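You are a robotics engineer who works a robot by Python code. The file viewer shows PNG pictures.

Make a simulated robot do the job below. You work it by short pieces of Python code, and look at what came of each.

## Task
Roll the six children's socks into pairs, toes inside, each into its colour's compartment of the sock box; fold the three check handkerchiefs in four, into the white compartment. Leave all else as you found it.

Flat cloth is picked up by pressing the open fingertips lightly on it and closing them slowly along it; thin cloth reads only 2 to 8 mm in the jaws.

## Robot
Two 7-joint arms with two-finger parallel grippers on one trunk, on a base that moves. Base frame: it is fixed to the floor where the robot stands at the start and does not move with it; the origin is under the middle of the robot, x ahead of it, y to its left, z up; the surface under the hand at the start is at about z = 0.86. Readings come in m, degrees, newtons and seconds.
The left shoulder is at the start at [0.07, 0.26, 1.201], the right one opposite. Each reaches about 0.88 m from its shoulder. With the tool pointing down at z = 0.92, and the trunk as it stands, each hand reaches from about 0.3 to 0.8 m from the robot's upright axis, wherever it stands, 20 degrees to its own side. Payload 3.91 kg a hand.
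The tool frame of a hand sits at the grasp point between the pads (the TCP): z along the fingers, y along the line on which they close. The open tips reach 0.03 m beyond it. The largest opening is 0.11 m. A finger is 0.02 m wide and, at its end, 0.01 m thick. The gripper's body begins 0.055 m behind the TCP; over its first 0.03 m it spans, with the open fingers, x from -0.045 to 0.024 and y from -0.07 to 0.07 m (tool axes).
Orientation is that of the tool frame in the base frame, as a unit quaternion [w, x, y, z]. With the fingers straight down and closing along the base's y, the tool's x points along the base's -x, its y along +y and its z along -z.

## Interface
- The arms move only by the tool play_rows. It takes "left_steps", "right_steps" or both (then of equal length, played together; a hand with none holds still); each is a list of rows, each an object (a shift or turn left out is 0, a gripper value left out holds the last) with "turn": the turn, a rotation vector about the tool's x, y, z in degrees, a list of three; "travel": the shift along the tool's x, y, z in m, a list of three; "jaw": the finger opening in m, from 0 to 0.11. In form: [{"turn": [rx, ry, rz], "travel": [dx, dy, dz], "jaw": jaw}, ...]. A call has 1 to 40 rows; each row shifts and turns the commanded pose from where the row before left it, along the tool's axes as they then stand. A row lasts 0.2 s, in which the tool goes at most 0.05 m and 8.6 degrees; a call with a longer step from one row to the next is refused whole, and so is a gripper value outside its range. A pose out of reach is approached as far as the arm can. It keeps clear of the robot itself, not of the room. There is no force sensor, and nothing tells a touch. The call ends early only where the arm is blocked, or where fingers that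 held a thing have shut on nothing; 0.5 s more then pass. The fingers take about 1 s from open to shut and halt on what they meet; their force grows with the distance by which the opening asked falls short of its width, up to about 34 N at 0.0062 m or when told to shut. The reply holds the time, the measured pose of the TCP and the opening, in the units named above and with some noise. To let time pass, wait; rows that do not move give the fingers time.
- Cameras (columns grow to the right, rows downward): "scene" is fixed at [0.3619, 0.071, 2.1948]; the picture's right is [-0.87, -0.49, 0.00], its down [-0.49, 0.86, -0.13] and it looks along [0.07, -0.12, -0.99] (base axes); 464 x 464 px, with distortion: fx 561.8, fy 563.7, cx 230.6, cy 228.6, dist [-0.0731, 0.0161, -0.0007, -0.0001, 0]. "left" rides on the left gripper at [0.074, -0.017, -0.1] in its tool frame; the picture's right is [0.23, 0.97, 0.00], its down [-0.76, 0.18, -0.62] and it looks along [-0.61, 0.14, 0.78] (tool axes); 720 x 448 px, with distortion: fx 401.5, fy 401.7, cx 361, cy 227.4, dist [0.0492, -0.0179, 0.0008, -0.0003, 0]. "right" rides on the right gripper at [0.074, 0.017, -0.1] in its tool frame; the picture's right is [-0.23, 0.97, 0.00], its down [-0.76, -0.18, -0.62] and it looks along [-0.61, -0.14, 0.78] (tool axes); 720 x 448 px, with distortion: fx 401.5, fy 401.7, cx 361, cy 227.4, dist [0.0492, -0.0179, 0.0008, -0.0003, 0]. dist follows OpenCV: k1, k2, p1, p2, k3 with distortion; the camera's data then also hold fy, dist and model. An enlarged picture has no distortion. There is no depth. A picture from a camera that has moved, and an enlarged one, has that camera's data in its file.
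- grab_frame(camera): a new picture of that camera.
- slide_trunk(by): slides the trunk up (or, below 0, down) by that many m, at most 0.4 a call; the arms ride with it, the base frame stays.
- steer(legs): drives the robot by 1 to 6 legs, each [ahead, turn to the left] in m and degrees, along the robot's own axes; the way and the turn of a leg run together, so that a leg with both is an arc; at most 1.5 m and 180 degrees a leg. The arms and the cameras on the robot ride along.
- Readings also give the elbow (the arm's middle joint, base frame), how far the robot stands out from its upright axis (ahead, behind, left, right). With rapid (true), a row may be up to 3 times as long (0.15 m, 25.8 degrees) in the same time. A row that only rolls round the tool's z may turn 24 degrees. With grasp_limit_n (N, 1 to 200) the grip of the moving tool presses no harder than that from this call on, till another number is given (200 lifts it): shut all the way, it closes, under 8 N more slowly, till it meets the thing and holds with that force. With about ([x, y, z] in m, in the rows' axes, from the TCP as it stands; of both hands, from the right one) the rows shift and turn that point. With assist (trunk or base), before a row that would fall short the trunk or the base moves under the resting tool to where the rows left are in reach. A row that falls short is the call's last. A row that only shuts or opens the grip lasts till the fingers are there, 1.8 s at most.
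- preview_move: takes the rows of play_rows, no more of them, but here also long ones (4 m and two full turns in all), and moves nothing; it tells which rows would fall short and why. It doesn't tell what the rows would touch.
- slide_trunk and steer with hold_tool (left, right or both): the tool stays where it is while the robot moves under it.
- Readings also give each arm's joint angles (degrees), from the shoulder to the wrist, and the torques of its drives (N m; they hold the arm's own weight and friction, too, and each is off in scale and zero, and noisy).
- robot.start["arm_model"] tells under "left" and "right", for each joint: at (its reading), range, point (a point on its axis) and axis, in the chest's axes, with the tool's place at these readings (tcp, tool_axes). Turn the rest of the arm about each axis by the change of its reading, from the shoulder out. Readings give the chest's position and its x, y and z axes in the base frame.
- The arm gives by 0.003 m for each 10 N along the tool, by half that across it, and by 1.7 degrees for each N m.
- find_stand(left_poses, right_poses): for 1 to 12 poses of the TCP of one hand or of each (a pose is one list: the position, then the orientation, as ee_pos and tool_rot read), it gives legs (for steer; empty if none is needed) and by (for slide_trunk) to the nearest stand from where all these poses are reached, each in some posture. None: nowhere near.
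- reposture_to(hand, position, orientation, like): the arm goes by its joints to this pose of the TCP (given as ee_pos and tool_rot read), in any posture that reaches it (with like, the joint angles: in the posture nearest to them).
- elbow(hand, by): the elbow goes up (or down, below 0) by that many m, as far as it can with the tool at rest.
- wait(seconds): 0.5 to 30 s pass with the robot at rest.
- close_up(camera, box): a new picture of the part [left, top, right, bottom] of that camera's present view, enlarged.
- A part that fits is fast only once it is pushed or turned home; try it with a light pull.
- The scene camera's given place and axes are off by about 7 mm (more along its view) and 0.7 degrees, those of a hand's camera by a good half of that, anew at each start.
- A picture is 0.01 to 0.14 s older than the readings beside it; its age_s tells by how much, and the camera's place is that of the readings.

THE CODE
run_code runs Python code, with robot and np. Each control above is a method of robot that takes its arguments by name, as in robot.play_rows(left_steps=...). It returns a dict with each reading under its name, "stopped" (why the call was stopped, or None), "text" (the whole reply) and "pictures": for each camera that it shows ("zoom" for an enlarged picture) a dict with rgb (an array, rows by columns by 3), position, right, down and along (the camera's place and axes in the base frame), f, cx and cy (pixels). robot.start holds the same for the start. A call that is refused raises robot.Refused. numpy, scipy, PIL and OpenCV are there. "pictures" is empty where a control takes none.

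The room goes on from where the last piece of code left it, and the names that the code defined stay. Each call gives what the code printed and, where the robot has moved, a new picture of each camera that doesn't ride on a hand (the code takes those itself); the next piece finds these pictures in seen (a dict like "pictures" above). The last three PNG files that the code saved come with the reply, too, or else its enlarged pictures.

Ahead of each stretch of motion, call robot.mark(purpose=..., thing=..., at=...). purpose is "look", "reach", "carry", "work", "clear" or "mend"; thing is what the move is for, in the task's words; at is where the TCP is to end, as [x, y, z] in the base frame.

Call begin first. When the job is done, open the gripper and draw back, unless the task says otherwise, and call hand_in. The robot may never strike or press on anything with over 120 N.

Request:
begin()

```text
The code runs in /workdir/runs/start0.
time: 0.0
left_ee_pos: [0.5663, 0.2035, 1.1039]
left_tool_rot: [0.0, 0.0, 1.0, 0.0]
left_gripper_width: 0.11
left_joint angles: [124.5, 19.9, -119.4, 88.8, -74.4, 32.5, 155.0]
left_joint torques: [21.37, -1.45, 5.88, -3.03, 0.01, -0.38, -0.03]
left_elbow: [0.3799, 0.363, 1.395]
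right_ee_pos: [0.5724, -0.2703, 1.0292]
right_tool_rot: [0.0, 0.0, 1.0, 0.0]
right_gripper_width: 0.11
right_joint angles: [116.9, 28.4, -121.0, 90.8, -72.2, 23.2, 149.6]
right_joint torques: [20.51, -1.4, 7.06, -3.41, 0.23, 0.17, 0.16]
right_elbow: [0.385, -0.417, 1.343]
trunk travel left (down, up): [-0.711, 0.229]
robot x, y, heading: [0.0006, 0.0017, 0.0]
stands out: [0.62, 0.28, 0.44, 0.5]
chest position: [0.0003, -0.0001, 1.2012]
chest axes: [[1.0, 0.0, -0.0002], [0.0, 1.0, 0.0001], [0.0002, -0.0001, 1.0]]
at 0 s; pictures: scene
```

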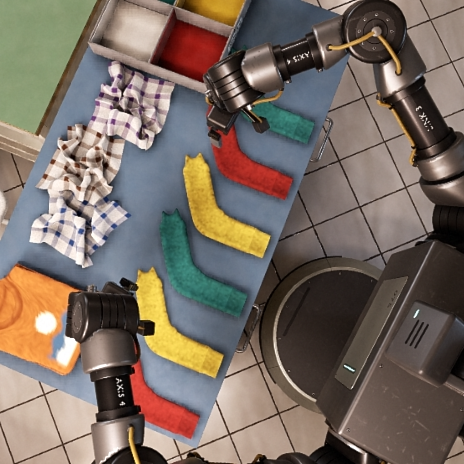

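```python
import cv2, json
from PIL import Image
print(robot.start.keys())
for k,v in robot.start.items():
    if k not in('pictures','text'): print(k, v)
p=robot.start['pictures']['scene']
print({k:v for k,v in p.items() if k!='rgb'})
L=robot.grab_frame(camera='left');R=robot.grab_frame(camera='right')
print(L['text'])
print({k:v for k,v in L['pictures']['left'].items() if k!='rgb'})
Image.fromarray(L['pictures']['left']['rgb']).save('l.png');Image.fromarray(R['pictures']['right']['rgb']).save('r.png')
z=robot.close_up(camera='scene',box=[0,0,464,464])
print({k:v for k,v in z['pictures']['zoom'].items() if k!='rgb'}, z['pictures']['zoom']['rgb'].shape)
Image.fromarray(z['pictures']['zoom']['rgb']).save('z.png')
```

```text
dict_keys(['stopped', 'text', 'time', 'left_ee_pos', 'left_tool_rot', 'left_gripper_width', 'left_joint angles', 'left_joint torques', 'left_elbow', 'right_ee_pos', 'right_tool_rot', 'right_gripper_width', 'right_joint angles', 'right_joint torques', 'right_elbow', 'trunk travel left (down, up)', 'robot x, y, heading', 'stands out', 'chest position', 'chest axes', 'pictures', 'arm_model'])
stopped None
time 0.0
left_ee_pos [0.5663, 0.2035, 1.1039]
left_tool_rot [0.0, 0.0, 1.0, 0.0]
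left_gripper_width 0.11
left_joint angles [124.5, 19.9, -119.4, 88.8, -74.4, 32.5, 155.0]
left_joint torques [21.37, -1.45, 5.88, -3.03, 0.01, -0.38, -0.03]
left_elbow [0.3799, 0.363, 1.395]
right_ee_pos [0.5724, -0.2703, 1.0292]
right_tool_rot [0.0, 0.0, 1.0, 0.0]
right_gripper_width 0.11
right_joint angles [116.9, 28.4, -121.0, 90.8, -72.2, 23.2, 149.6]
right_joint torques [20.51, -1.4, 7.06, -3.41, 0.23, 0.17, 0.16]
right_elbow [0.385, -0.417, 1.343]
trunk travel left (down, up) [-0.711, 0.229]
robot x, y, heading [0.0006, 0.0017, 0.0]
stands out [0.62, 0.28, 0.44, 0.5]
chest position [0.0003, -0.0001, 1.2012]
chest axes [[1.0, 0.0, -0.0002], [0.0, 1.0, 0.0001], [0.0002, -0.0001, 1.0]]
arm_model {'left': {'at': [124.45, 19.88, -119.39, 88.79, -74.42, 32.45, 154.98], 'range': [[-66.0, 170.0], [-23.0, 147.0], [-147.0, 147.0], [2.0, 144.0], [-84.0, 84.0], [-115.0, 115.0], [-172.0, 172.0]], 'point': [[0.0698, 0.1879, 0.0001], [0.0698, 0.2602, 0.0001], [0.1578, 0.2988, 0.0605], [0.3793, 0.3635, 0.1941], [0.5279, 0.1862, 0.1584], [0.5657, 0.2037, 0.093], [0.5657, 0.2037, 0.038]], 'axis': [[0.0, -1.0, 0.0001], [-0.5659, 0.0, 0.8245], [-0.7753, -0.3401, -0.5321], [0.3554, 0.4615, -0.8129], [-0.7642, -0.3573, -0.537], [-0.4231, 0.9061, -0.0009], [-0.0008, 0.0006, 1.0]], 'slides': [False, False, False, False, False, False, False], 'tcp': [0.5658, 0.2036, -0.097], 'tool_axes': [[-1.0, -0.0001, -0.0008], [-0.0001, 1.0, -0.0006], [0.0008, -0.0006, -1.0]]}, 'right': {'at': [116.93, 28.41, -121.03, 90.79, -72.23, 23.24, 149.59], 'range': [[-66.0, 170.0], [-23.0, 147.0], [-147.0, 147.0], [2.0, 144.0], [-84.0, 84.0], [-115.0, 115.0], [-172.0, 172.0]], 'point': [[0.0698, -0.1877, 0.0001], [0.0698, -0.2601, 0.0001], [0.1588, -0.3141, 0.0453], [0.385, -0.4167, 0.1424], [0.5456, -0.2547,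 0.0896], [0.5719, -0.2702, 0.0183], [0.572, -0.2702, -0.0367]], 'axis': [[0.0, -1.0, 0.0001], [0.4531, 0.0, -0.8915], [0.7841, -0.4757, 0.3986], [-0.1696, 0.4535, 0.875], [0.7923, -0.4653, 0.3947], [0.5063, 0.8623, 0.0001], [0.0002, 0.0, -1.0]], 'slides': [False, False, False, False, False, False, False], 'tcp': [0.572, -0.2702, -0.1717], 'tool_axes': [[-1.0, 0.0003, -0.0002], [0.0003, 1.0, 0.0], [0.0002, 0.0, -1.0]]}}
{'position': array([0.3619, 0.071 , 2.1948]), 'right': array([-0.8715, -0.4904,  0.    ]), 'down': array([-0.486 ,  0.8636, -0.1342]), 'along': array([ 0.0658, -0.117 , -0.9909]), 'f': 561.8, 'cx': 230.6, 'cy': 228.6, 'fy': 563.7, 'dist': array([-0.0731,  0.0161, -0.0007, -0.0001,  0.    ]), 'model': 'radial', 'age_s': 0.09}
taken
{'position': array([0.4925, 0.1859, 1.2029]), 'right': array([-2.277e-01,  9.737e-01, -3.000e-04]), 'down': array([0.7615, 0.1782, 0.6233]), 'along': array([ 0.607 ,  0.1417, -0.782 ]), 'f': 401.5, 'cx': 361.0, 'cy': 227.4, 'fy': 401.7, 'dist': array([ 0.0492, -0.0179,  0.0008, -0.0003,  0.    ]), 'model': 'radial', 'age_s': 0.022}
{'position': array([0.3619, 0.071 , 2.1948]), 'right': array([-0.8715, -0.4904,  0.    ]), 'down': array([-0.486 ,  0.8636, -0.1342]), 'along': array([ 0.0658, -0.117 , -0.9909]), 'f': 547.8, 'cx': 230.5, 'cy': 228.1, 'age_s': 0.09} (464, 464, 3)
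at 0 s; pictures: l.png, r.png, z.png
```

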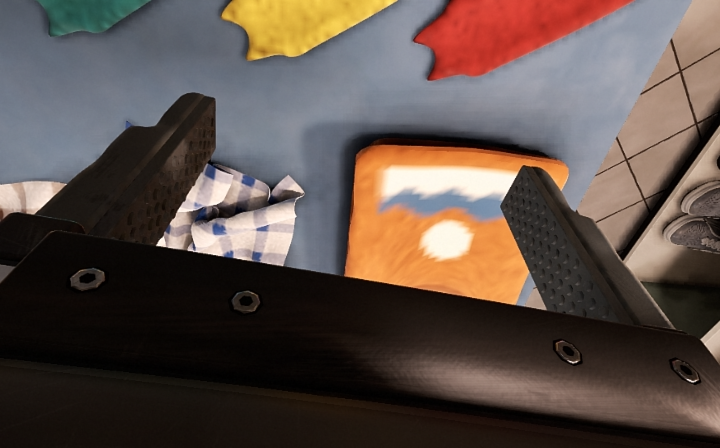

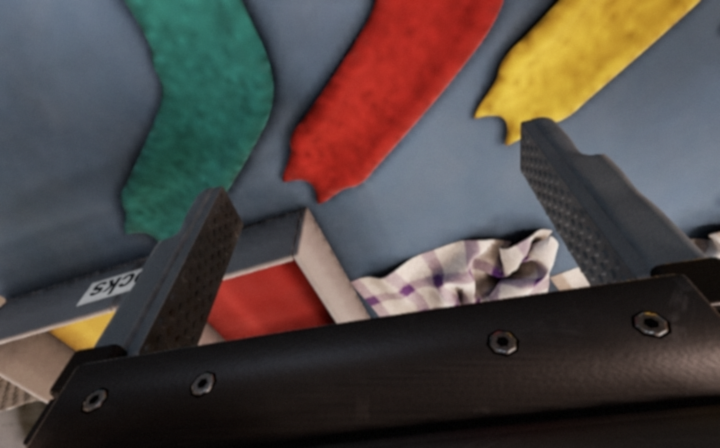

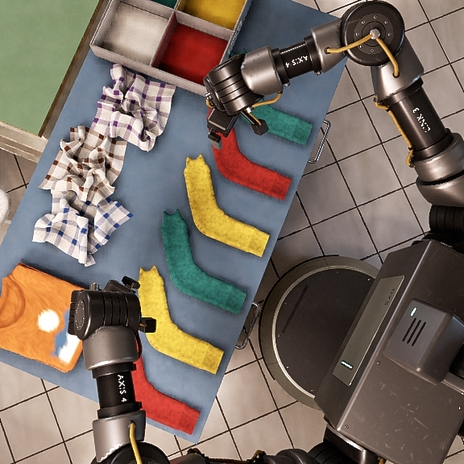

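```python
from scipy.spatial.transform import Rotation as Rot
def proj(p,P):
    P=np.asarray(P,float); d=P-p['position']
    z=d@p['along']; x=(d@p['right'])/z; y=(d@p['down'])/z
    if 'dist' in p and p['dist'] is not None:
        k1,k2,p1,p2,k3=p['dist']; r2=x*x+y*y; ra=1+k1*r2+k2*r2**2+k3*r2**3
        x,y=x*ra+2*p1*x*y+p2*(r2+2*x*x), y*ra+p1*(r2+2*y*y)+2*p2*x*y
    u=p['f']*x+p['cx']; v=p.get('fy',p['f'])*y+p['cy']
    u=np.where(z>0.01,u,-1e4)
    return np.stack([u,v],-1)
def ray(p,u,v):
    x=(u-p['cx'])/p['f']; y=(v-p['cy'])/p.get('fy',p['f'])
    if 'dist' in p and p['dist'] is not None:
        q=cv2.undistortPoints(np.array([[[x,y]]],float),np.eye(3),np.array(p['dist'],float))[0,0]; x,y=q
    return x*p['right']+y*p['down']+p['along']
def bp(p,u,v,z=0.86):
    d=ray(p,u,v); t=(z-p['position'][2])/d[2]; return p['position']+t*d
def ortho(ps,x0,x1,y0,y1,z=0.86,res=0.001,grid=0.05,name=None,pts=None):
    # image: up=+x, left=+y
    xs=np.arange(x1,x0,-res); ys=np.arange(y1,y0,-res)
    X,Y=np.meshgrid(xs,ys,indexing='ij'); P=np.stack([X,Y,np.full_like(X,z)],-1)
    out=np.zeros(X.shape+(3,),np.uint8)
    if isinstance(ps,dict): ps=[ps]
    for p in ps:
        uv=proj(p,P).astype(np.float32); h,w=p['rgb'].shape[:2]
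        im=cv2.remap(np.ascontiguousarray(p['rgb']),uv[...,0],uv[...,1],cv2.INTER_CUBIC)
        m=(uv[...,0]>=1)&(uv[...,0]<w-2)&(uv[...,1]>=1)&(uv[...,1]<h-2)
        out[m]=im[m]
    raw=out.copy()
    if grid:
        ov=out.copy()
        for x in np.arange(np.ceil(x0/grid)*grid,x1,grid):
            r=int(round((x1-x)/res)); cv2.line(ov,(0,r),(out.shape[1],r),(255,255,255),1)
        for y in np.arange(np.ceil(y0/grid)*grid,y1,grid):
            c=int(round((y1-y)/res)); cv2.line(ov,(c,0),(c,out.shape[0]),(255,255,255),1)
        out=cv2.addWeighted(ov,0.25,out,0.75,0)
        for x in np.arange(np.ceil(x0/grid)*grid,x1,grid):
            r=int(round((x1-x)/res)); cv2.putText(out,'%.2f'%x,(0,r-2),cv2.FONT_HERSHEY_SIMPLEX,0.4,(0,255,255),1,cv2.LINE_AA)
        for y in np.arange(np.ceil(y0/grid)*grid,y1,grid):
            c=int(round((y1-y)/res)); cv2.putText(out,'%.2f'%y,(c-16,11),cv2.FONT_HERSHEY_SIMPLEX,0.4,(0,255,255),1,cv2.LINE_AA)
    if pts is not None:
        for q in pts: cv2.circle(out,(int(round((y1-q[1])/res)),int(round((x1-q[0])/res))),3,(255,0,255),-1)
    if name: Image.fromarray(out).save(name)
    return raw
def zoom(box,cam='scene'):
    return robot.close_up(camera=cam,box=[int(b) for b in box])['pictures']['zoom']
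def tiles(x0,x1,y0,y1,z=0.86,sz=100):
    p=robot.start['pictures']['scene']
    xs=np.linspace(x0,x1,30);ys=np.linspace(y0,y1,30)
    uv=proj(p,np.array([[x,y,z] for x in xs for y in ys]))
    uv=uv[(uv[:,0]>-5)&(uv[:,0]<469)&(uv[:,1]>-5)&(uv[:,1]<469)]
    u0,v0=np.maximum(uv.min(0)-3,0);u1,v1=np.minimum(uv.max(0)+3,464)
    out=[]
    st=sz-10
    for u in np.arange(u0,u1-10 if u1-10>u0 else u1,st):
        for v in np.arange(v0,v1-10 if v1-10>v0 else v1,st):
            a=int(min(u,464-sz));b=int(min(v,464-sz))
            if ((uv[:,0]>a-8)&(uv[:,0]<a+sz+8)&(uv[:,1]>b-8)&(uv[:,1]<b+sz+8)).any():
                out.append(zoom([a,b,a+sz,b+sz]))
    return out
T0=tiles(0.25,1.0,-0.65,0.55,sz=130)
print(len(T0),T0[0]['rgb'].shape)
M0=ortho(T0,0.2,1.0,-0.7,0.6,name='o.png')
Image.fromarray(zoom([70,0,270,130])['rgb']).save('a.png')
Image.fromarray(zoom([0,50,220,270])['rgb']).save('b.png')
```

```text
14 (464, 464, 3)
at 0 s; pictures: o.png, a.png, b.png
```

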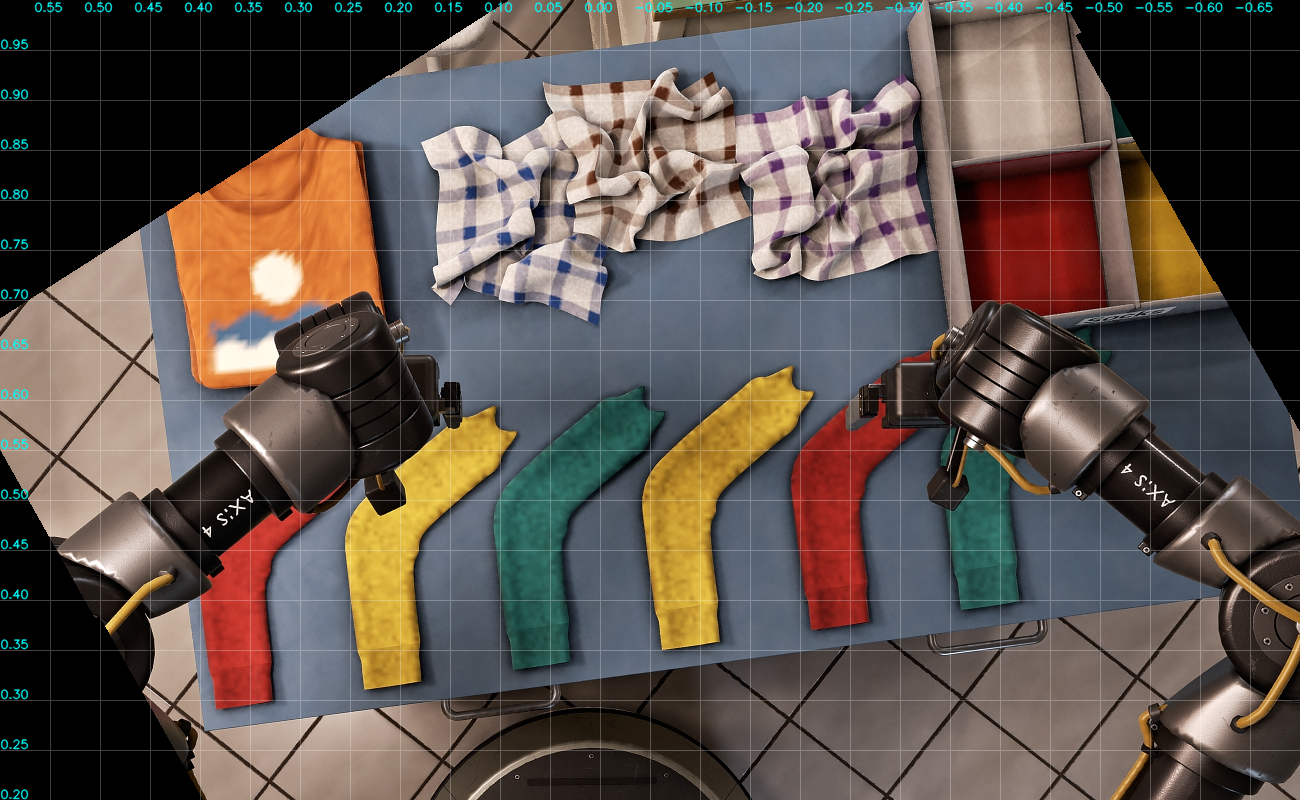

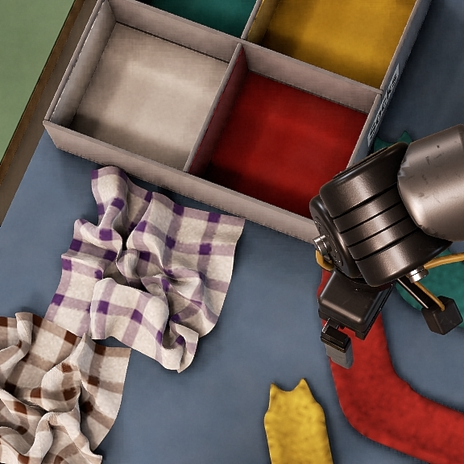

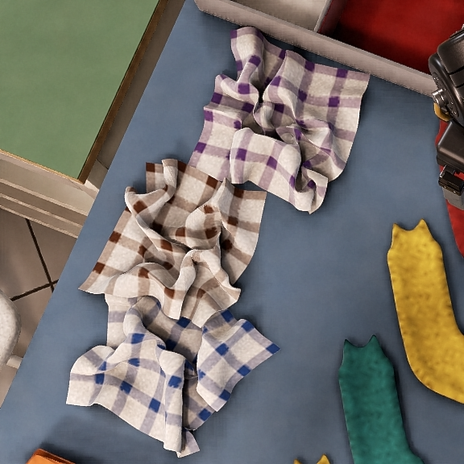

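```python
def big(im,s=2): return cv2.resize(im,None,fx=s,fy=s,interpolation=cv2.INTER_CUBIC)
a=zoom([150,140,230,220])['rgb'];b=zoom([200,195,280,275])['rgb']
Image.fromarray(np.hstack([a,b])).save('a.png')
z=zoom([200,0,560,224],'right');Image.fromarray(z['rgb']).save('b.png')
z=zoom([180,0,540,224],'left');Image.fromarray(z['rgb']).save('c.png')
import os; print(os.cpu_count())
```

```text
2
at 0 s; pictures: a.png, b.png, c.png
```

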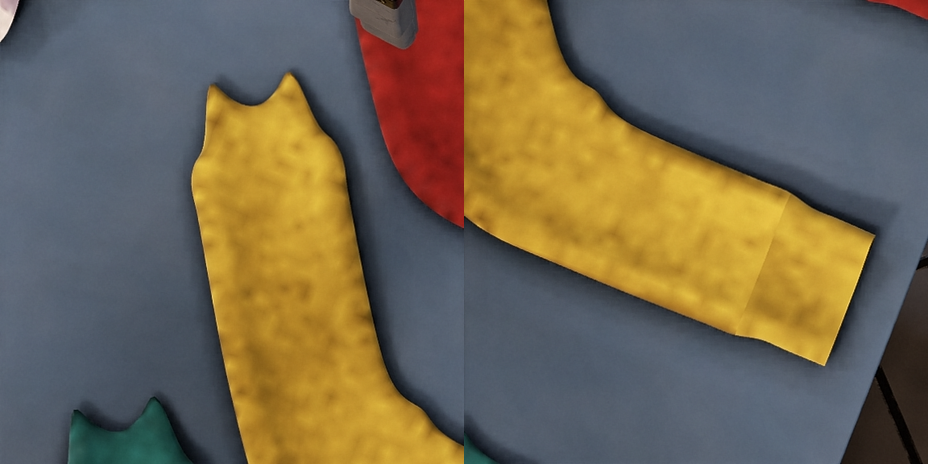

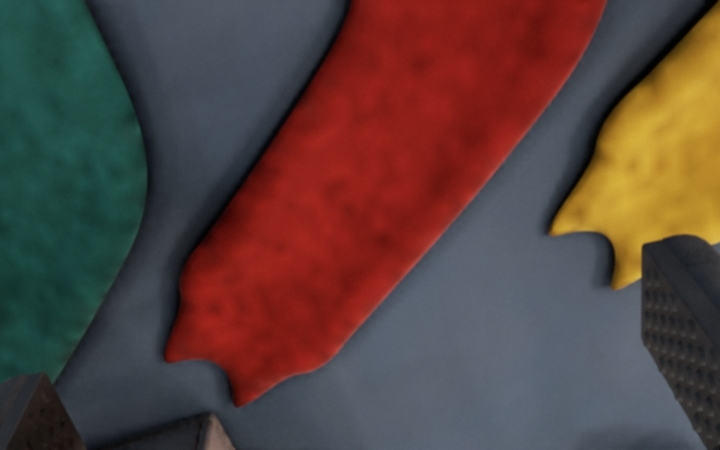

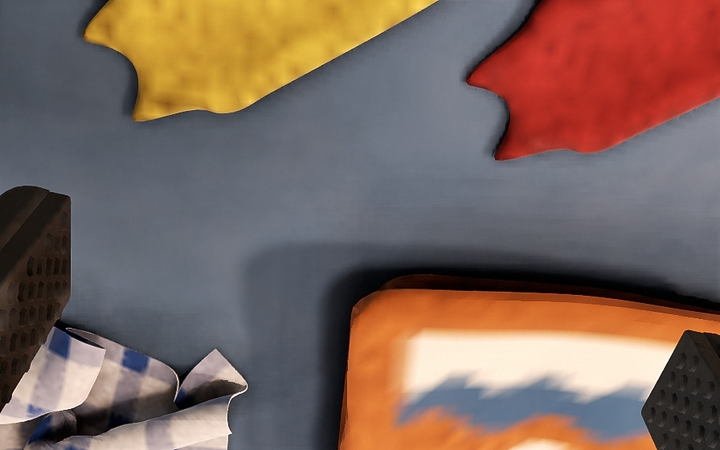

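```python
zr=zoom([200,0,560,224],'right'); zl=zoom([180,0,540,224],'left')
def tri(obs):
    A=np.zeros((3,3));b=np.zeros(3)
    for o,d in obs:
        d=d/np.linalg.norm(d);M=np.eye(3)-np.outer(d,d);A+=M;b+=M@o
    P=np.linalg.solve(A,b)
    return P,[float(np.linalg.norm(np.cross(P-o,d/np.linalg.norm(d)))) for o,d in obs]
sc=robot.start['pictures']['scene']
for nm,p,uv,w in [('yl a',zl,(85,40),(0.568,0.083)),('yl b',zl,(135,121),(0.594,0.105)),('hanky',zl,(217,349),(0.696,0.15)),('yr a',zr,(550,234),(0.608,-0.213)),('yr b',zr,(614,288),(0.633,-0.192))]:
    W=np.array([*w,0.86])
    print(nm,bp(p,*uv).round(4),w,tri([(p['position'],ray(p,*uv)),(sc['position'],W-sc['position'])]))
for nm,p,uv in [('rl a',zl,(467,81)),('rl b',zl,(495,160)),('rr a',zr,(165,361)),('rr b',zr,(238,406))]: print(nm,bp(p,*uv).round(4))
ortho([L['pictures']['left']],0.35,0.9,-0.2,0.55,name='a.png');ortho([R['pictures']['right']],0.35,0.9,-0.65,0.1,name='b.png');
import inspect
print([m for m in dir(robot) if not m.startswith('_')])
```

```text
yl a [0.5845 0.098  0.86  ] (0.568, 0.083) (array([0.58194582, 0.08732368, 0.83252937]), [0.010415854590585341, 0.010415854590585668])
yl b [0.6105 0.1185 0.86  ] (0.594, 0.105) (array([0.60340586, 0.11148877, 0.85493764]), [0.010512369886065489, 0.010512369886065532])
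hanky [0.7104 0.1639 0.86  ] (0.696, 0.15) (array([0.69366797, 0.15705087, 0.88100188]), [0.008714326119068186, 0.0087143261190683])
yr a [ 0.6301 -0.2021  0.86  ] (0.608, -0.213) (array([ 0.6045677 , -0.20735744,  0.90261575]), [0.005394184280019657, 0.005394184280019819])
yr b [ 0.6565 -0.1805  0.86  ] (0.633, -0.192) (array([ 0.62946764, -0.18796546,  0.89816661]), [0.005267400120686966, 0.005267400120686853])
rl a [0.5651 0.2455 0.86  ]
rl b [0.592  0.2665 0.86  ]
rr a [ 0.6487 -0.3513  0.86  ]
rr b [ 0.6757 -0.3298  0.86  ]
['Refused', 'start']
at 0 s; pictures: a.png, b.png
```

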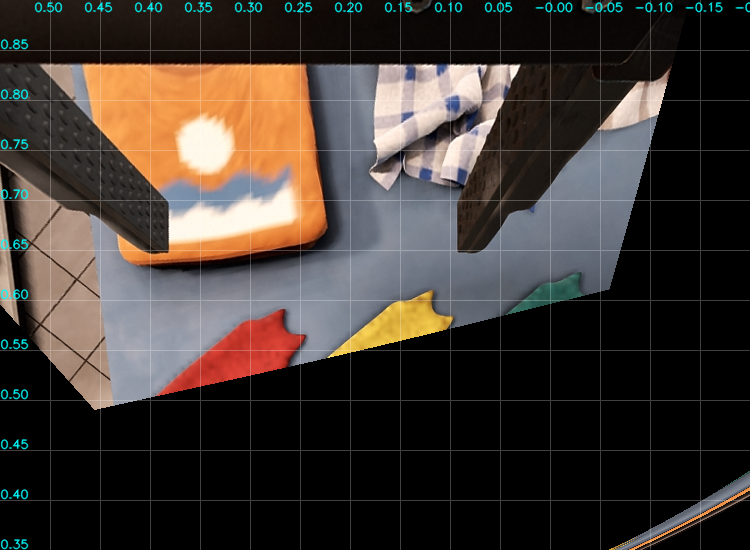

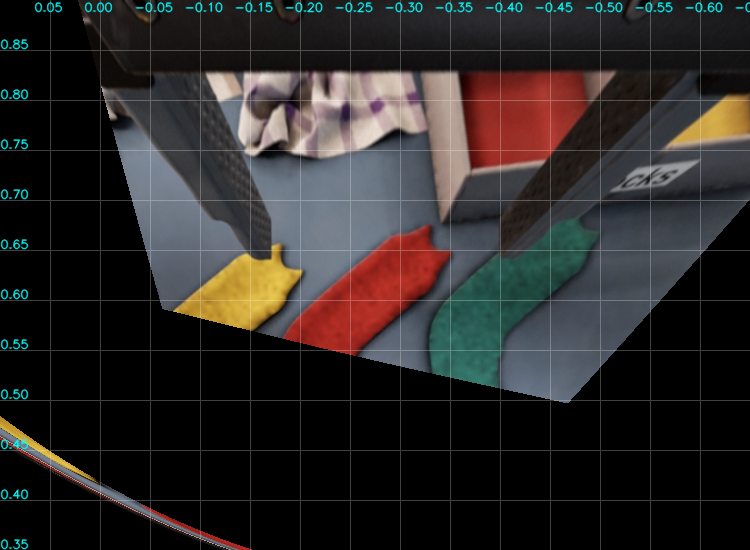

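```python
from scipy.optimize import least_squares
from scipy.spatial.transform import Slerp
AM=robot.start['arm_model']
def rodr(a,t):
    K=np.array([[0,-a[2],a[1]],[a[2],0,-a[0]],[-a[1],a[0],0]]);return np.eye(3)+np.sin(t)*K+(1-np.cos(t))*K@K
KM={h:dict(at=np.array(AM[h]['at']),pt=np.array(AM[h]['point']),ax=np.array([np.array(a)/np.linalg.norm(a) for a in AM[h]['axis']]),rg=np.array(AM[h]['range']),tcp=np.array(AM[h]['tcp']),R=np.array(AM[h]['tool_axes']).T) for h in('left','right')}
def fk(h,q,full=False):
    m=KM[h];Rm=np.eye(3);t=np.zeros(3);P=[];A=[]
    for i in range(7):
        p=Rm@m['pt'][i]+t;a=Rm@m['ax'][i];P.append(p);A.append(a)
        Ri=rodr(a,np.radians(q[i]-m['at'][i]));Rm=Ri@Rm;t=Ri@(t-p)+p
    pos=Rm@m['tcp']+t;Ro=Rm@m['R']
    return (pos,Ro,np.array(P),np.array(A)) if full else (pos,Ro)
ST=dict(robot.start)
def chest(st=None):
    st=st or ST; return np.array(st['chest position']),np.array(st['chest axes']).T
def ik(h,pos,Rm,q0,ch=None,it=60):
    c,Rc=ch or chest(); pos=Rc.T@(np.asarray(pos)-c);Rm=Rc.T@Rm
    q=np.array(q0,float);rg=KM[h]['rg'];mid=rg.mean(1);half=(rg[:,1]-rg[:,0])/2
    for k in range(it):
        p,Ro,P,A=fk(h,q,True)
        e=np.r_[pos-p,0.2*Rot.from_matrix(Rm@Ro.T).as_rotvec()]
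        J=np.vstack([np.cross(A,p-P).T,0.2*A.T])
        s=(q-mid)/half
        w=np.ones(7)
        for _ in range(2):
            Jw=J*w;Ji=(Jw.T@np.linalg.inv(Jw@Jw.T+1e-4*np.eye(6)))*w[:,None]
            dq=Ji@e+(np.eye(7)-Ji@J)@(-0.08*s**7*w)*(k<it-8)
            bad=(np.abs(s)>0.975)&(dq*s>0)
            if not bad.any():break
            w[bad]=0.01
        dq*=min(1,0.25/max(1e-9,np.abs(dq).max()))
        q=np.clip(q+np.degrees(dq),mid-0.98*half,mid+0.98*half)
        if k>10 and np.linalg.norm(e)<2e-4 and np.abs(dq).max()<2e-3:break
    p,Ro=fk(h,q);return q,np.linalg.norm(pos-p),np.degrees(np.linalg.norm(Rot.from_matrix(Rm@Ro.T).as_rotvec()))
R0=np.array([[-1.,0,0],[0,1,0],[0,0,-1]])
def Rz(d):return rodr([0,0,1],np.radians(d))
def hv(d):return np.array([np.cos(np.radians(d)),np.sin(np.radians(d)),0])
def TR(yaw,tilt=0,az=0):
    # yaw about vertical, then the body leans by tilt toward azimuth az
    return rodr(hv(az+90),np.radians(tilt))@Rz(yaw)@R0
def q2R(q):return Rot.from_quat([q[1],q[2],q[3],q[0]]).as_matrix()
def R2q(Rm):x=Rot.from_matrix(Rm).as_quat();return [float(x[3]),float(x[0]),float(x[1]),float(x[2])]
def qn(h):return np.array(ST[h+'_joint angles'])
def chain(h,poses,q0=None,ch=None,show=True):
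    q=qn(h) if q0 is None else q0;out=[]
    for p,Rm in poses:
        q,e,a=ik(h,p,Rm,q,ch);out.append((q,e,a))
        if show:print(h,np.round(p,3),q.round(0),'ERR %.3f %.1f'%(e,a) if e>0.002 or a>1 else '')
    return out
# rolling direction azimuths: foot 130, leg 187.5
for h,yf,yl in [('left',-140,-82.5),('left',40-360,97.5-360),('right',40,97.5),('right',220,277.5)]:
    for nm,p,yaw,az in [('foot',(0.60,-0.14,0.9),yf,130),('leg',(0.45,-0.07,0.9),yl,187.5)]:
        q=qn(h)
        for y in np.linspace(0,yaw,8): q,_,_=ik(h,p,TR(y),q)
        res=[]
        for sg in(-1,1):
            qq=q.copy();best=0
            for t in range(0,91,5):
                qq,e,a=ik(h,p,TR(yaw,sg*t,az),qq)
                if e>0.003 or a>1.5:break
                best=t
            res.append(sg*best)
        print(h,nm,yaw,q.round(0),res)
```

```text
left foot -140 [  93.  -21. -114.   43.  -70.   22.   18.] [0, 0]
left leg -82.5 [ 100.  -13. -112.   88.  -66.   11.  108.] [-70, 30]
left foot -320 [  90.  -21. -108.   39.  -76.   16. -167.] [0, 0]
left leg -262.5 [ 101.  -13. -113.   88.  -65.   11.  -71.] [-70, 30]
right foot 40 [  98.   11. -116.   75.  -68.   14.  115.] [-70, 55]
right leg 97.5 [ 102.    8. -115.  109.  -64.    4.   92.] [-45, 45]
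right foot 220 [  99.   11. -119.   76.  -66.   15.  -64.] [-70, 55]
right leg 277.5 [ 103.    7. -116.  109.  -63.    4.  -87.] [-45, 45]
at 0 s; pictures: none, as the robot has not moved
```

```python
def trange(h,p,yaw,az,ch):
    q=qn(h)
    for y in np.linspace(0,yaw,6): q,e,a=ik(h,p,TR(y),q,ch,it=30)
    if e>0.003: return None
    res=[]
    for sg in(-1,1):
        qq=q.copy();best=0;ql=q
        for t in range(0,91,5):
            qq,e,a=ik(h,p,TR(yaw,sg*t,az),qq,ch,it=40)
            if e>0.003 or a>1.5:break
            best=t;ql=qq
        res.append((sg*best,ql.round(0).astype(int).tolist()))
    return res
for dz in(0,0.1,0.2):
    ch=(np.array([0,0,1.2+dz]),np.eye(3))
    for h,nm,p,yaw,az in [('right','foot',(0.60,-0.14,0.9),40,130),('right','leg',(0.45,-0.07,0.9),97.5,187.5),('right','cuff',(0.39,-0.07,0.9),97.5,187.5),('left','foot',(0.56,0.15,0.9),-140,130),('left','leg',(0.42,0.22,0.9),-82.5,187.5),('right','leg',(0.48,-0.22,0.9),97.5,187.5)]:
        print(dz,h,nm,p,trange(h,p,yaw,az,ch))
r=robot.preview_move(right_steps=[{'travel':[0.1,0.2,0.12],'turn':[0,0,-97.5]}]+[{'turn':[10,0,0]}]*8);print(r['text'])
r=robot.preview_move(right_steps=[{'travel':[0.1,0.2,0.12],'turn':[0,0,-97.5]}]+[{'turn':[-10,0,0]}]*8);print(r)
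```

```text
0 right foot (0.6, -0.14, 0.9) [(-70, [77, 9, -129, 22, -8, 106, 135]), (55, [100, -20, -144, 80, -82, -10, 151])]
0 right leg (0.45, -0.07, 0.9) [(-45, [99, -12, -140, 66, -69, 70, 57]), (45, [105, -18, -137, 131, -80, -50, 151])]
0 right cuff (0.39, -0.07, 0.9) [(-60, [96, -14, -144, 70, -71, 80, 54]), (35, [108, -20, -132, 139, -76, -42, 154])]
0 left foot (0.56, 0.15, 0.9) [(-30, [98, -13, -144, 53, -82, 45, 2]), (90, [41, 48, -80, 103, 20, 4, -37])]
0 left leg (0.42, 0.22, 0.9) [(-55, [97, 13, -139, 78, -74, 67, 55]), (30, [111, 7, -144, 142, -61, -45, 135])]
0 right leg (0.48, -0.22, 0.9) [(-45, [98, 2, -144, 65, -82, 63, 33]), (75, [76, 33, -122, 133, -72, -110, 94])]
0.1 right foot (0.6, -0.14, 0.9) [(-55, [68, 3, -140, 9, 0, 98, 136]), (55, [83, -19, -144, 63, -82, -20, 144])]
0.1 right leg (0.45, -0.07, 0.9) [(-45, [82, -16, -144, 45, -79, 66, 42]), (45, [86, -13, -140, 117, -82, -61, 141])]
0.1 right cuff (0.39, -0.07, 0.9) [(-55, [81, -16, -144, 52, -81, 70, 43]), (35, [88, -16, -139, 125, -82, -53, 147])]
0.1 left foot (0.56, 0.15, 0.9) [(-25, [85, -11, -138, 41, -80, 33, 0]), (90, [32, 40, -78, 86, 23, 17, -40])]
0.1 left leg (0.42, 0.22, 0.9) [(-55, [84, 7, -143, 62, -73, 67, 47]), (35, [88, 7, -142, 130, -80, -60, 144])]
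0.1 right leg (0.48, -0.22, 0.9) [(-40, [86, 3, -141, 56, -77, 53, 36]), (90, [5, 34, -65, 105, 57, -8, -68])]
0.2 right foot (0.6, -0.14, 0.9) [(-30, [69, -2, -144, 18, -35, 66, 105]), (85, [46, -14, -113, 22, -10, -94, 53])]
0.2 right leg (0.45, -0.07, 0.9) [(-35, [72, -16, -143, 38, -67, 52, 49]), (80, [55, -4, -140, 84, -62, -112, 109])]
0.2 right cuff (0.39, -0.07, 0.9) [(-45, [71, -15, -141, 45, -71, 55, 50]), (70, [53, 1, -135, 98, -53, -112, 93])]
0.2 left foot (0.56, 0.15, 0.9) [(-20, [70, -15, -144, 22, -71, 33, -4]), (90, [27, 28, -74, 60, 24, 34, -41])]
0.2 left leg (0.42, 0.22, 0.9) [(-50, [69, 1, -144, 39, -76, 63, 37]), (70, [56, 17, -136, 102, -49, -112, 98])]
0.2 right leg (0.48, -0.22, 0.9) [(-35, [72, -1, -141, 37, -74, 47, 30]), (90, [5, 26, -66, 80, 57, 5, -55])]
right hand would fall short: row 7, 8, 9 (row 7: joint 2, 5 at its end (1 is at the shoulder); short by 0.002 m and 8.0 degrees; another posture of the arm reaches the last pose; with assist the robot looks for a place from which the rows are in reach)
{'stopped': None, 'text': 'right hand would fall short: row 6, 7, 8, 9 (row 6: joint 3 at its end (1 is at the shoulder); short by 0.001 m and 6.0 degrees; no clear posture reaches the last pose from here; it does with the base 0.1 m ahead and 0.0 to the left and the trunk moved by -0.15; it does with the tool turned by [6.0, -21.0, -21.0] degrees about the base axes; with assist the robot looks for a place from which the rows are in reach)', 'right hand would fall short': 'row 6, 7, 8, 9 (row 6: joint 3 at its end (1 is at the shoulder); short by 0.001 m and 6.0 degrees; no clear posture reaches the last pose from here; it does with the base 0.1 m ahead and 0.0 to the left and the trunk moved by -0.15; it does with the tool turned by [6.0, -21.0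, -21.0] degrees about the base axes; with assist the robot looks for a place from which the rows are in reach)', 'pictures': {}}
at 0 s; pictures: scene
```

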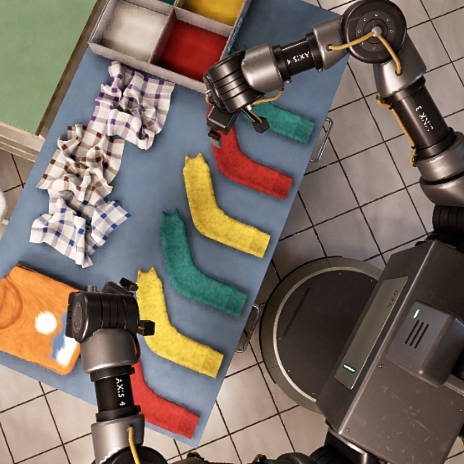

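```python
SC0=robot.start['pictures']['scene']
CAL={'scene':np.zeros(6),'left':np.zeros(6),'right':np.zeros(6)}  # rotvec, shift in camera axes
def fix(p,cam,c=None):
    c=CAL[cam] if c is None else c
    B=np.stack([p['right'],p['down'],p['along']],1);u,_,vt=np.linalg.svd(B);B=u@vt
    q=dict(p);B2=B@Rot.from_rotvec(c[:3]).as_matrix()
    q['right'],q['down'],q['along']=B2[:,0],B2[:,1],B2[:,2];q['position']=p['position']+B@c[3:];return q
OBS=[]  # each: (z or None, [(cam,pic,uv),...])
def sobs(x,y): return ('scene',SC0,proj(SC0,np.array([x,y,0.86])))
OBS+=[[('left',zl,(85,40)),sobs(0.568,0.083)],[('left',zl,(135,121)),sobs(0.594,0.105)],[('right',zr,(550,234)),sobs(0.608,-0.213)],[('right',zr,(614,288)),sobs(0.633,-0.192)]]
ZT=0.86
def calib(OBS,zt_sig=0.004,zt0=0.86):
    def f(x):
        C={'scene':x[0:6],'left':x[6:12],'right':x[12:18]};zt=x[18];r=[]
        r+=list(x[0:3]/np.radians(0.5))+list(x[3:6]/np.array([0.006,0.006,0.012]))
        for k in(6,12): r+=list(x[k:k+3]/np.radians(0.3))+list(x[k+3:k+6]/0.003)
        r.append((zt-zt0)/zt_sig)
        for o in OBS:
            Ps=np.array([bp(fix(p,c,C[c]),uv[0],uv[1],zt+0.004)[:2] for c,p,uv in o]);r+=list(((Ps-Ps.mean(0))/0.0007).ravel())
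        return np.array(r)
    s=least_squares(f,np.r_[np.zeros(18),zt0],x_scale=0.01);x=s.x
    CAL['scene'],CAL['left'],CAL['right']=x[0:6],x[6:12],x[12:18]
    print('zt',x[18].round(4),{k:(np.degrees(v[:3]).round(2),(v[3:]*1000).round(1)) for k,v in CAL.items()},'res',np.abs(s.fun[19:]).max().round(2));return x[18]
calib(OBS)
def smap(x0,x1,y0,y1,name='o.png',res=0.001,z=None,sz=130,grid=0.05,pts=None):
    z=z or ZT+0.004
    T=[fix(t,'scene') for t in tiles(x0-0.03,x1+0.01,y0-0.03,y1+0.01,sz=sz)]
    return ortho(T,x0,x1,y0,y1,z=z,res=res,name=name,grid=grid,pts=pts)
M=smap(0.27,0.72,-0.52,0.46,res=0.0007)
```

```text
zt 0.8592 {'scene': (array([-0.02, -0.7 , -0.08]), array([-4.1,  0.6, -6. ])), 'left': (array([-0.04, -0.09, -0.09]), array([-1.8,  1.1, -0.7])), 'right': (array([ 0.12,  0.03, -0.04]), array([ 0.6, -2.1, -0.3]))} res 0.71
at 0 s; pictures: o.png
```

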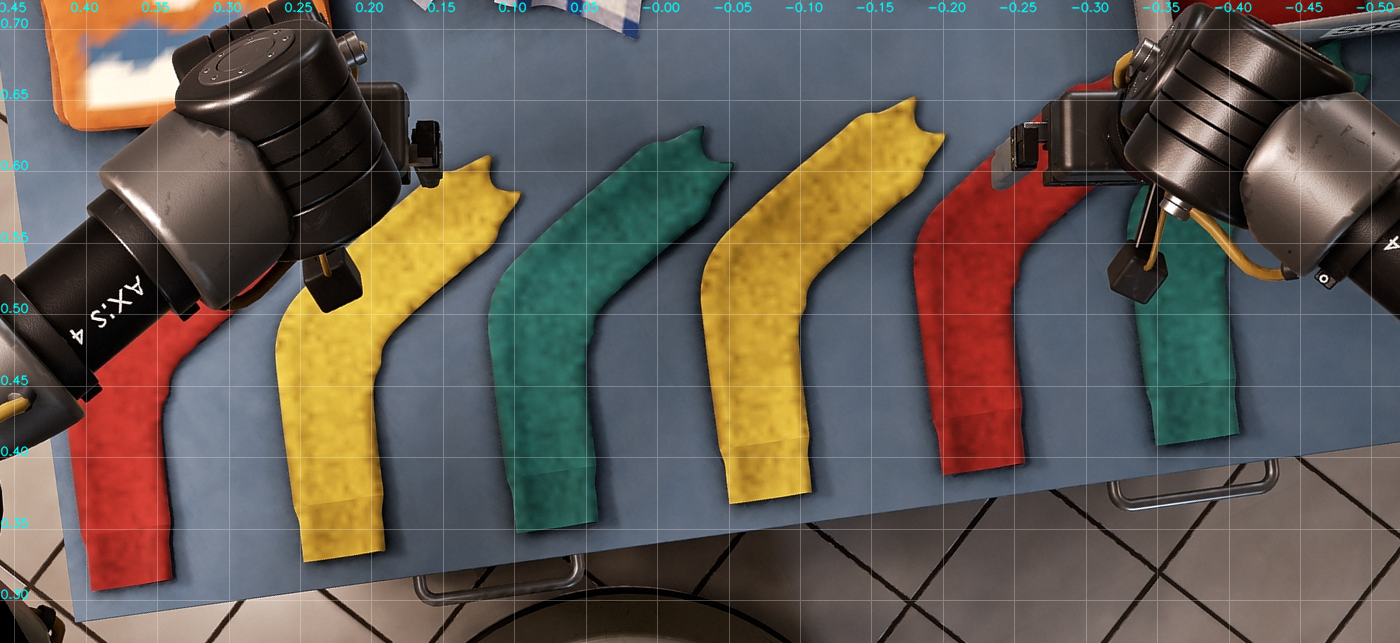

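```python
from scipy.interpolate import PchipInterpolator
CMD={h:[np.array(ST[h+'_ee_pos']),q2R(ST[h+'_tool_rot']),0.11] for h in('left','right')}
def upd(r):
    for k,v in r.items():
        if k not in('pictures','text'): ST[k]=v
def meas(h): return np.array(ST[h+'_ee_pos']),q2R(ST[h+'_tool_rot'])
def sync(hs=('left','right')):
    for h in hs: CMD[h][0],CMD[h][1]=meas(h)
def rep(hs=('left','right'),tq=False):
    for h in hs:
        p,Rm=meas(h);e=np.degrees(Rot.from_matrix(Rm@CMD[h][1].T).as_rotvec())
        print(' ',h,'t=%.1f'%ST['time'],p.round(4),'err mm',((p-CMD[h][0])*1000).round(1),'deg',e.round(1),'jaw',ST[h+'_gripper_width'],'q',np.round(ST[h+'_joint angles']).astype(int).tolist(),ST[h+'_joint torques'] if tq else '')
def plan(W,v=0.2,w=36,jv=0.08,ramp=True,lin=False):
    hs=list(W);n=len(W[hs[0]]);K={}
    for h in hs:
        k=[list(CMD[h])]
        for wp in W[h]:
            wp=list(wp)+[None]*(3-len(wp))
            k.append([k[-1][0] if wp[0] is None else np.array(wp[0],float),k[-1][1] if wp[1] is None else wp[1],k[-1][2] if wp[2] is None else wp[2]])
        K[h]=k
    def cost(a,b): return max(np.linalg.norm(a[0]-b[0])/v,np.degrees(Rot.from_matrix(a[1].T@b[1]).magnitude())/w,abs(a[2]-b[2])/jv)
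    T=np.r_[0,np.cumsum([max(1e-3,max(cost(K[h][i],K[h][i+1]) for h in hs)) for i in range(n)])]
    td=np.unique(np.r_[np.linspace(0,T[-1],max(50,int(T[-1]*40))),T]);F={}
    for h in hs:
        P=np.array([k[0] for k in K[h]]);J=np.array([k[2] for k in K[h]])
        fp=(lambda t,P=P:np.stack([np.interp(t,T,P[:,i]) for i in range(3)],-1)) if lin else PchipInterpolator(T,P)
        F[h]=(fp,Slerp(T,Rot.from_matrix(np.array([k[1] for k in K[h]]))),J)
    c=np.zeros(len(td)-1)
    for h in hs:
        p=F[h][0](td);r=F[h][1](td);j=np.interp(td,T,F[h][2])
        c=np.maximum.reduce([c,np.linalg.norm(np.diff(p,axis=0),axis=1)/v,np.degrees((r[:-1].inv()*r[1:]).magnitude())/w,np.abs(np.diff(j))/jv])
    S=np.r_[0,np.cumsum(c+1e-9)];N=max(1,int(np.ceil(S[-1]/0.2-1e-6)))
    wt=np.ones(N)
    if ramp and N>=3: wt=np.r_[0.5,np.ones(N-1),0.5]
    ts=np.clip(np.interp(np.cumsum(wt)/wt.sum()*S[-1],S,td),0,T[-1])
    return {h:[(F[h][0](t),F[h][1]([t])[0].as_matrix(),float(np.interp(t,T,F[h][2]))) for t in ts] for h in hs}
def rows(h,poses,start=None):
    p,Rm,j=start or CMD[h];out=[];jf=poses[-1][2]
    for i,(p2,R2,j2) in enumerate(poses):
        r={'travel':(Rm.T@(p2-p)).round(6).tolist(),'turn':np.degrees(Rot.from_matrix(Rm.T@R2).as_rotvec()).round(4).tolist()}
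        nxt=poses[min(i+1,len(poses)-1)][2]
        if abs(j2-j)>=0.003 or (abs(j2-j)>1e-6 and abs(nxt-j2)<1e-9 and min(j,j2)>=0.012): r['jaw']=float(np.clip(round(j2,4),0,0.11));j=j2
        out.append(r);p,Rm=p2,R2
    return out,j
def prev(PS):
    kw={}
    for h in PS:
        ps=PS[h]
        if len(ps)>40: ps=[ps[i] for i in np.linspace(0,len(ps)-1,40).round().astype(int)]
        kw[h+'_steps']=rows(h,ps)[0]
    t=robot.preview_move(**kw)['text'];return t
def play(PS,check=True,quiet=False,**kw):
    n=len(next(iter(PS.values())))
    if check:
        t=prev(PS)
        if 'fall short' in t: print('PREVIEW',n,t);raise RuntimeError('short')
    for a in range(0,n,40):
        rw={h:rows(h,PS[h][a:a+40]) for h in PS}
        r=robot.play_rows(**{h+'_steps':rw[h][0] for h in PS},**kw);upd(r)
        for h in PS:
            e=PS[h][min(a+39,n-1)];CMD[h]=[e[0].copy(),e[1].copy(),rw[h][1]]
        if r['stopped']:
            print('STOPPED',r['text']);rep(list(PS));sync(list(PS));raise RuntimeError('stopped')
    if not quiet: rep(list(PS),tq=True)
    return r
def go(left=None,right=None,v=0.2,w=36,jv=0.08,ramp=True,lin=False,dry=False,**kw):
    W={h:x for h,x in(('left',left),('right',right)) if x is not None}
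    PS=plan(W,v,w,jv,ramp,lin)
    if dry: print(len(next(iter(PS.values()))),prev(PS));return PS
    return play(PS,**kw)
def cam(h,name=None):
    p=robot.grab_frame(camera=h)['pictures'][h]
    if name: Image.fromarray(p['rgb']).save(name)
    return p
def V(x,y,z): return np.array([x,y,z],float)
def UP(z): return np.array([0,0,z],float)
dF=hv(129.8);dL=hv(187.75);STEP=V(0.0203,-0.149,0)
toeY1=V(0.598,0.107,ZT);cufY1=V(0.331,0.219,ZT)
gR=toeY1+0.04*dF;gL=cufY1-0.03*dL
Wr=[(V(0.57,-0.05,1.02),TR(20),0.07),(gR+UP(0.085),TR(39.8),0.036)]
Wl=[(V(0.43,0.24,1.04),TR(-45),0.07),(gL+UP(0.085),TR(-82.25),0.036)]
robot.mark(purpose='reach',thing='yellow sock',at=(gR+UP(0.03)).tolist())
go(left=Wl,right=Wr)
pl=cam('left','l.png');pr=cam('right','r.png')
```

```text
PREVIEW 13 right hand would fall short: row 12, 13 (row 12: joint 2 at its end (1 is at the shoulder); short by 0.032 m and 3.0 degrees; no clear posture reaches the last pose from here; it does with the base 0.2 m ahead and 0.0 to the left; it does with the tool turned by [30.0, -3.0, 0.0] degrees about the base axes; with assist the robot looks for a place from which the rows are in reach)
Traceback (most recent call last):
  File "code8", line 84, in <module>
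    go(left=Wl,right=Wr)
    ~~^^^^^^^^^^^^^^^^^^
  File "code8", line 71, in go
    return play(PS,**kw)
  File "code8", line 57, in play
    if 'fall short' in t: print('PREVIEW',n,t);raise RuntimeError('short')
                                               ^^^^^^^^^^^^^^^^^^^^^^^^^^^
RuntimeError: short
at 0 s; pictures: scene
```

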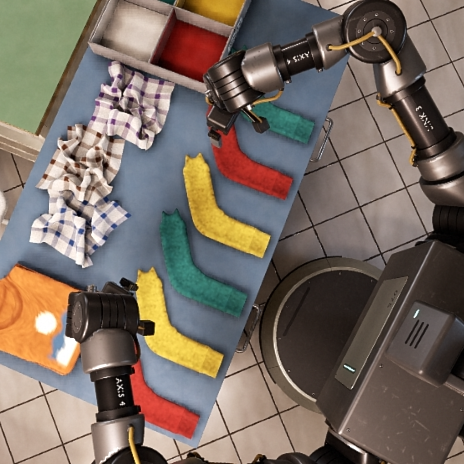

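```python
def tipT(p,Rm,d=0.03): return np.asarray(p)-d*Rm[:,2]   # TCP for a given fingertip-centre point
for lean in(15,20,25,30):
    Rr=TR(39.8,lean,219.8)
    Wr=[(V(0.56,-0.05,1.02),TR(20,lean/2,219.8),0.07),(tipT(gR+UP(0.055),Rr),Rr,0.036),(tipT(gR,Rr),Rr,0.036),(tipT(gR+0.016*dF,Rr),Rr,0.0),(tipT(gR+0.016*dF+UP(0.1),Rr),Rr,0.0)]
    print(lean);go(right=Wr,dry=True,v=0.25,jv=0.2)
Rl=TR(-82.25)
Wl=[(V(0.43,0.24,1.04),TR(-45),0.07),(gL+UP(0.085),Rl,0.036),(gL+UP(0.03),Rl),(gL+UP(0.15)+2*STEP-0.02*dL,Rl),(gL+UP(0.03)+2*STEP-0.02*dL,Rl)]
go(left=Wl,dry=True,jv=0.2);
```

```text
15
14 right hand would fall short: row 9, 10, 11, 12, 13, 14 (row 9: the arm would meet the other arm; short by 0.011 m and 1.0 degrees; the last pose is in reach with the trunk moved by 0.1 m; with assist the robot looks for a place from which the rows are in reach)
20
14 every row is in reach
25
14 every row is in reach
30
14 every row is in reach
25 every row is in reach
at 0 s; pictures: scene
```

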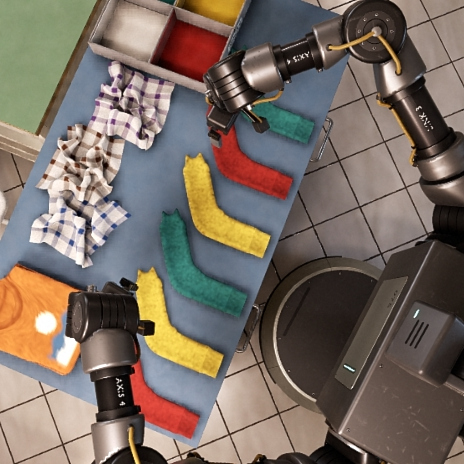

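```python
Rr=TR(39.8,17,219.8)
Wr=[(V(0.56,-0.05,1.01),TR(20,8,219.8),0.07),(tipT(gR+UP(0.05),Rr),Rr,0.036)]
Wl=[(V(0.43,0.24,1.04),TR(-45),0.07),(gL+UP(0.08),Rl,0.036)]
robot.mark(purpose='reach',thing='yellow sock',at=tipT(gR,Rr).tolist())
go(left=Wl,right=Wr)
pl=cam('left','l.png');pr=cam('right','r.png')
ortho(fix(pl,'left'),0.28,0.68,-0.05,0.45,z=ZT+0.004,res=0.0007,name='a.png');ortho(fix(pr,'right'),0.4,0.8,-0.15,0.35,z=ZT+0.004,res=0.0007,name='b.png');
Image.fromarray(np.hstack([pl['rgb'],pr['rgb']])).save('c.png')
```

```text
left t=3.1 [0.3605 0.223  0.9396] err mm [-0.2 -0.  -0.4] deg [-0.   0.2 -0.2] jaw 0.0361 q [112, 31, -121, 141, -64, -2, 112] [16.78, -2.52, 4.97, 0.51, 0.07, -0.35, -0.02]
  right t=3.1 [0.5661 0.1322 0.9388] err mm [0.4 0.1 0.1] deg [ 0.1 -0.1  0.2] jaw 0.0361 q [103, -16, -116, 69, -54, 9, 140] [19.78, 4.11, 7.22, -3.34, 0.59, -0.06, 0.22]
at 3 s; pictures: scene, a.png, b.png, c.png
```

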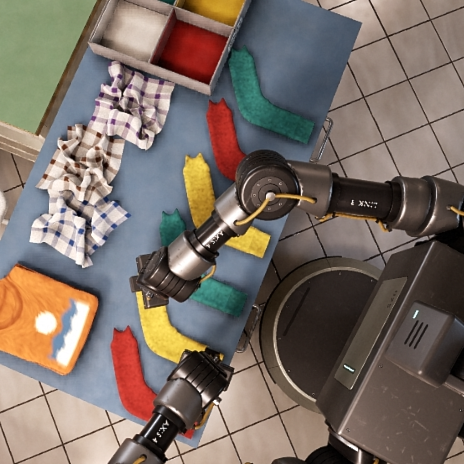

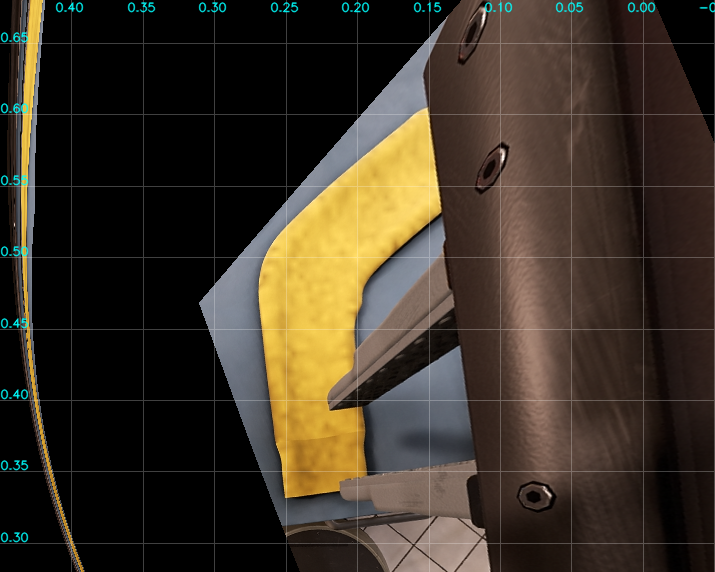

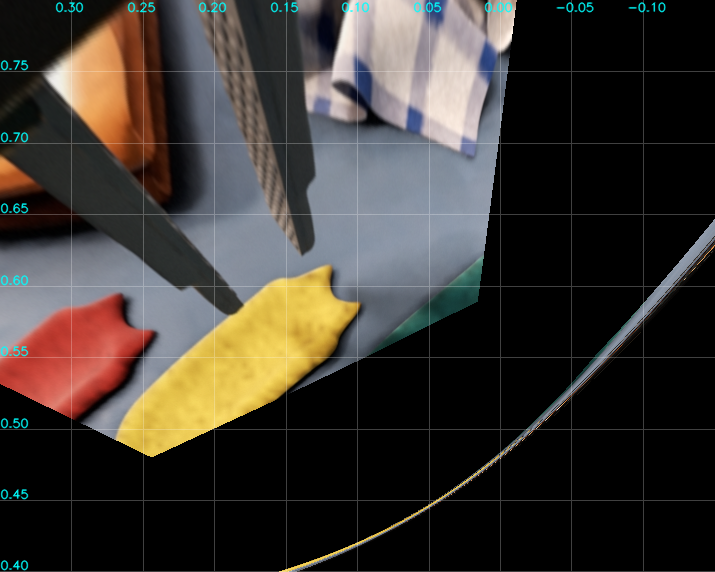

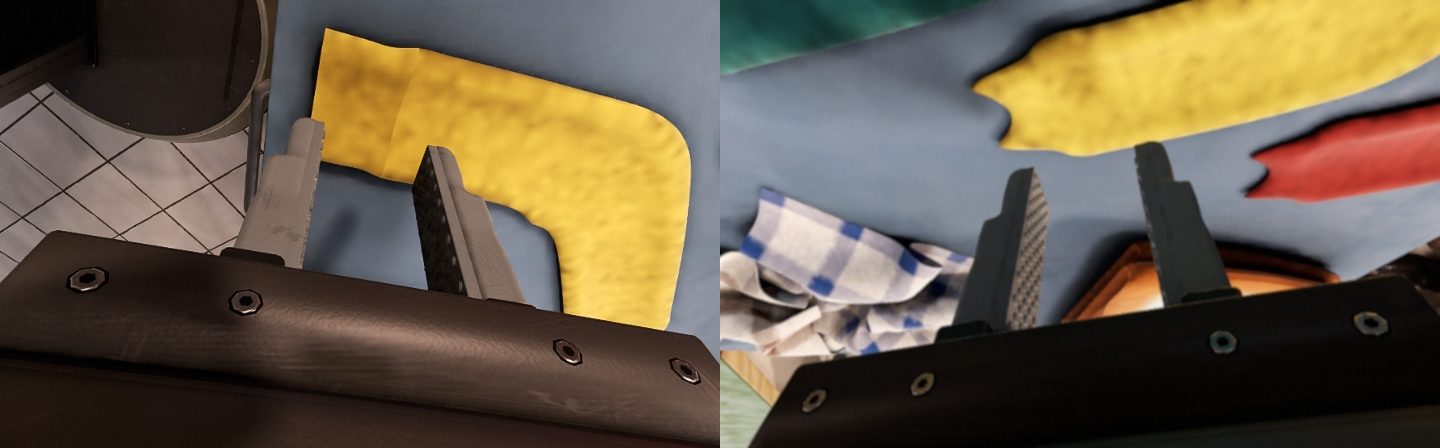

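```python
OBS[0].append(('right',pr,(252,89)));OBS[1].append(('right',pr,(281,149)))
OBS.append([('left',zl,(467,81)),('right',pr,(528,154))]);OBS.append([('left',zl,(495,160)),('right',pr,(524,196))])
OBS.append([('left',pl,(326,28)),sobs(0.311,0.236)])
print(calib(OBS))
for o in OBS: print(tri([(fix(p,c)['position'],ray(fix(p,c),*uv)) for c,p,uv in o])[0].round(4))
M=smap(0.35,1.05,-0.75,-0.05,res=0.0008,name='o.png')
# overlay expected fingertip outlines
def tips(h,p):
    P,Rm=meas(h);j=ST[h+'_gripper_width'];im=p['rgb'].copy();q=fix(p,h)
    for s in(-1,1):
        c=np.array([[x,s*y,0.03] for x,y in[(0.01,j/2),(0.01,j/2+0.01),(-0.01,j/2+0.01),(-0.01,j/2)]])
        cv2.polylines(im,[proj(q,P+c@Rm.T).round().astype(np.int32)],True,(0,255,0),1)
    return im
Image.fromarray(np.hstack([big(tips('left',pl)[50:250,250:520],2.5),big(tips('right',pr)[80:280,240:510],2.5)])).save('a.png')
```

```text
zt 0.8606 {'scene': (array([-0.06, -0.7 ,  0.52]), array([-4.6,  1. , -3.7])), 'left': (array([-0.16,  0.04, -0.29]), array([-3.7,  0.5,  1. ])), 'right': (array([ 0.25, -0.03,  0.3 ]), array([-0.5, -2.4, -4.1]))} res 2.06
0.8605778018813213
[0.5867 0.0954 0.8634]
[0.6119 0.1166 0.8667]
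[ 0.6242 -0.2016  0.8632]
[ 0.6493 -0.1806  0.865 ]
[0.5677 0.2414 0.8616]
[0.5925 0.2615 0.8662]
[0.3306 0.2498 0.865 ]
at 3 s; pictures: o.png, a.png
```

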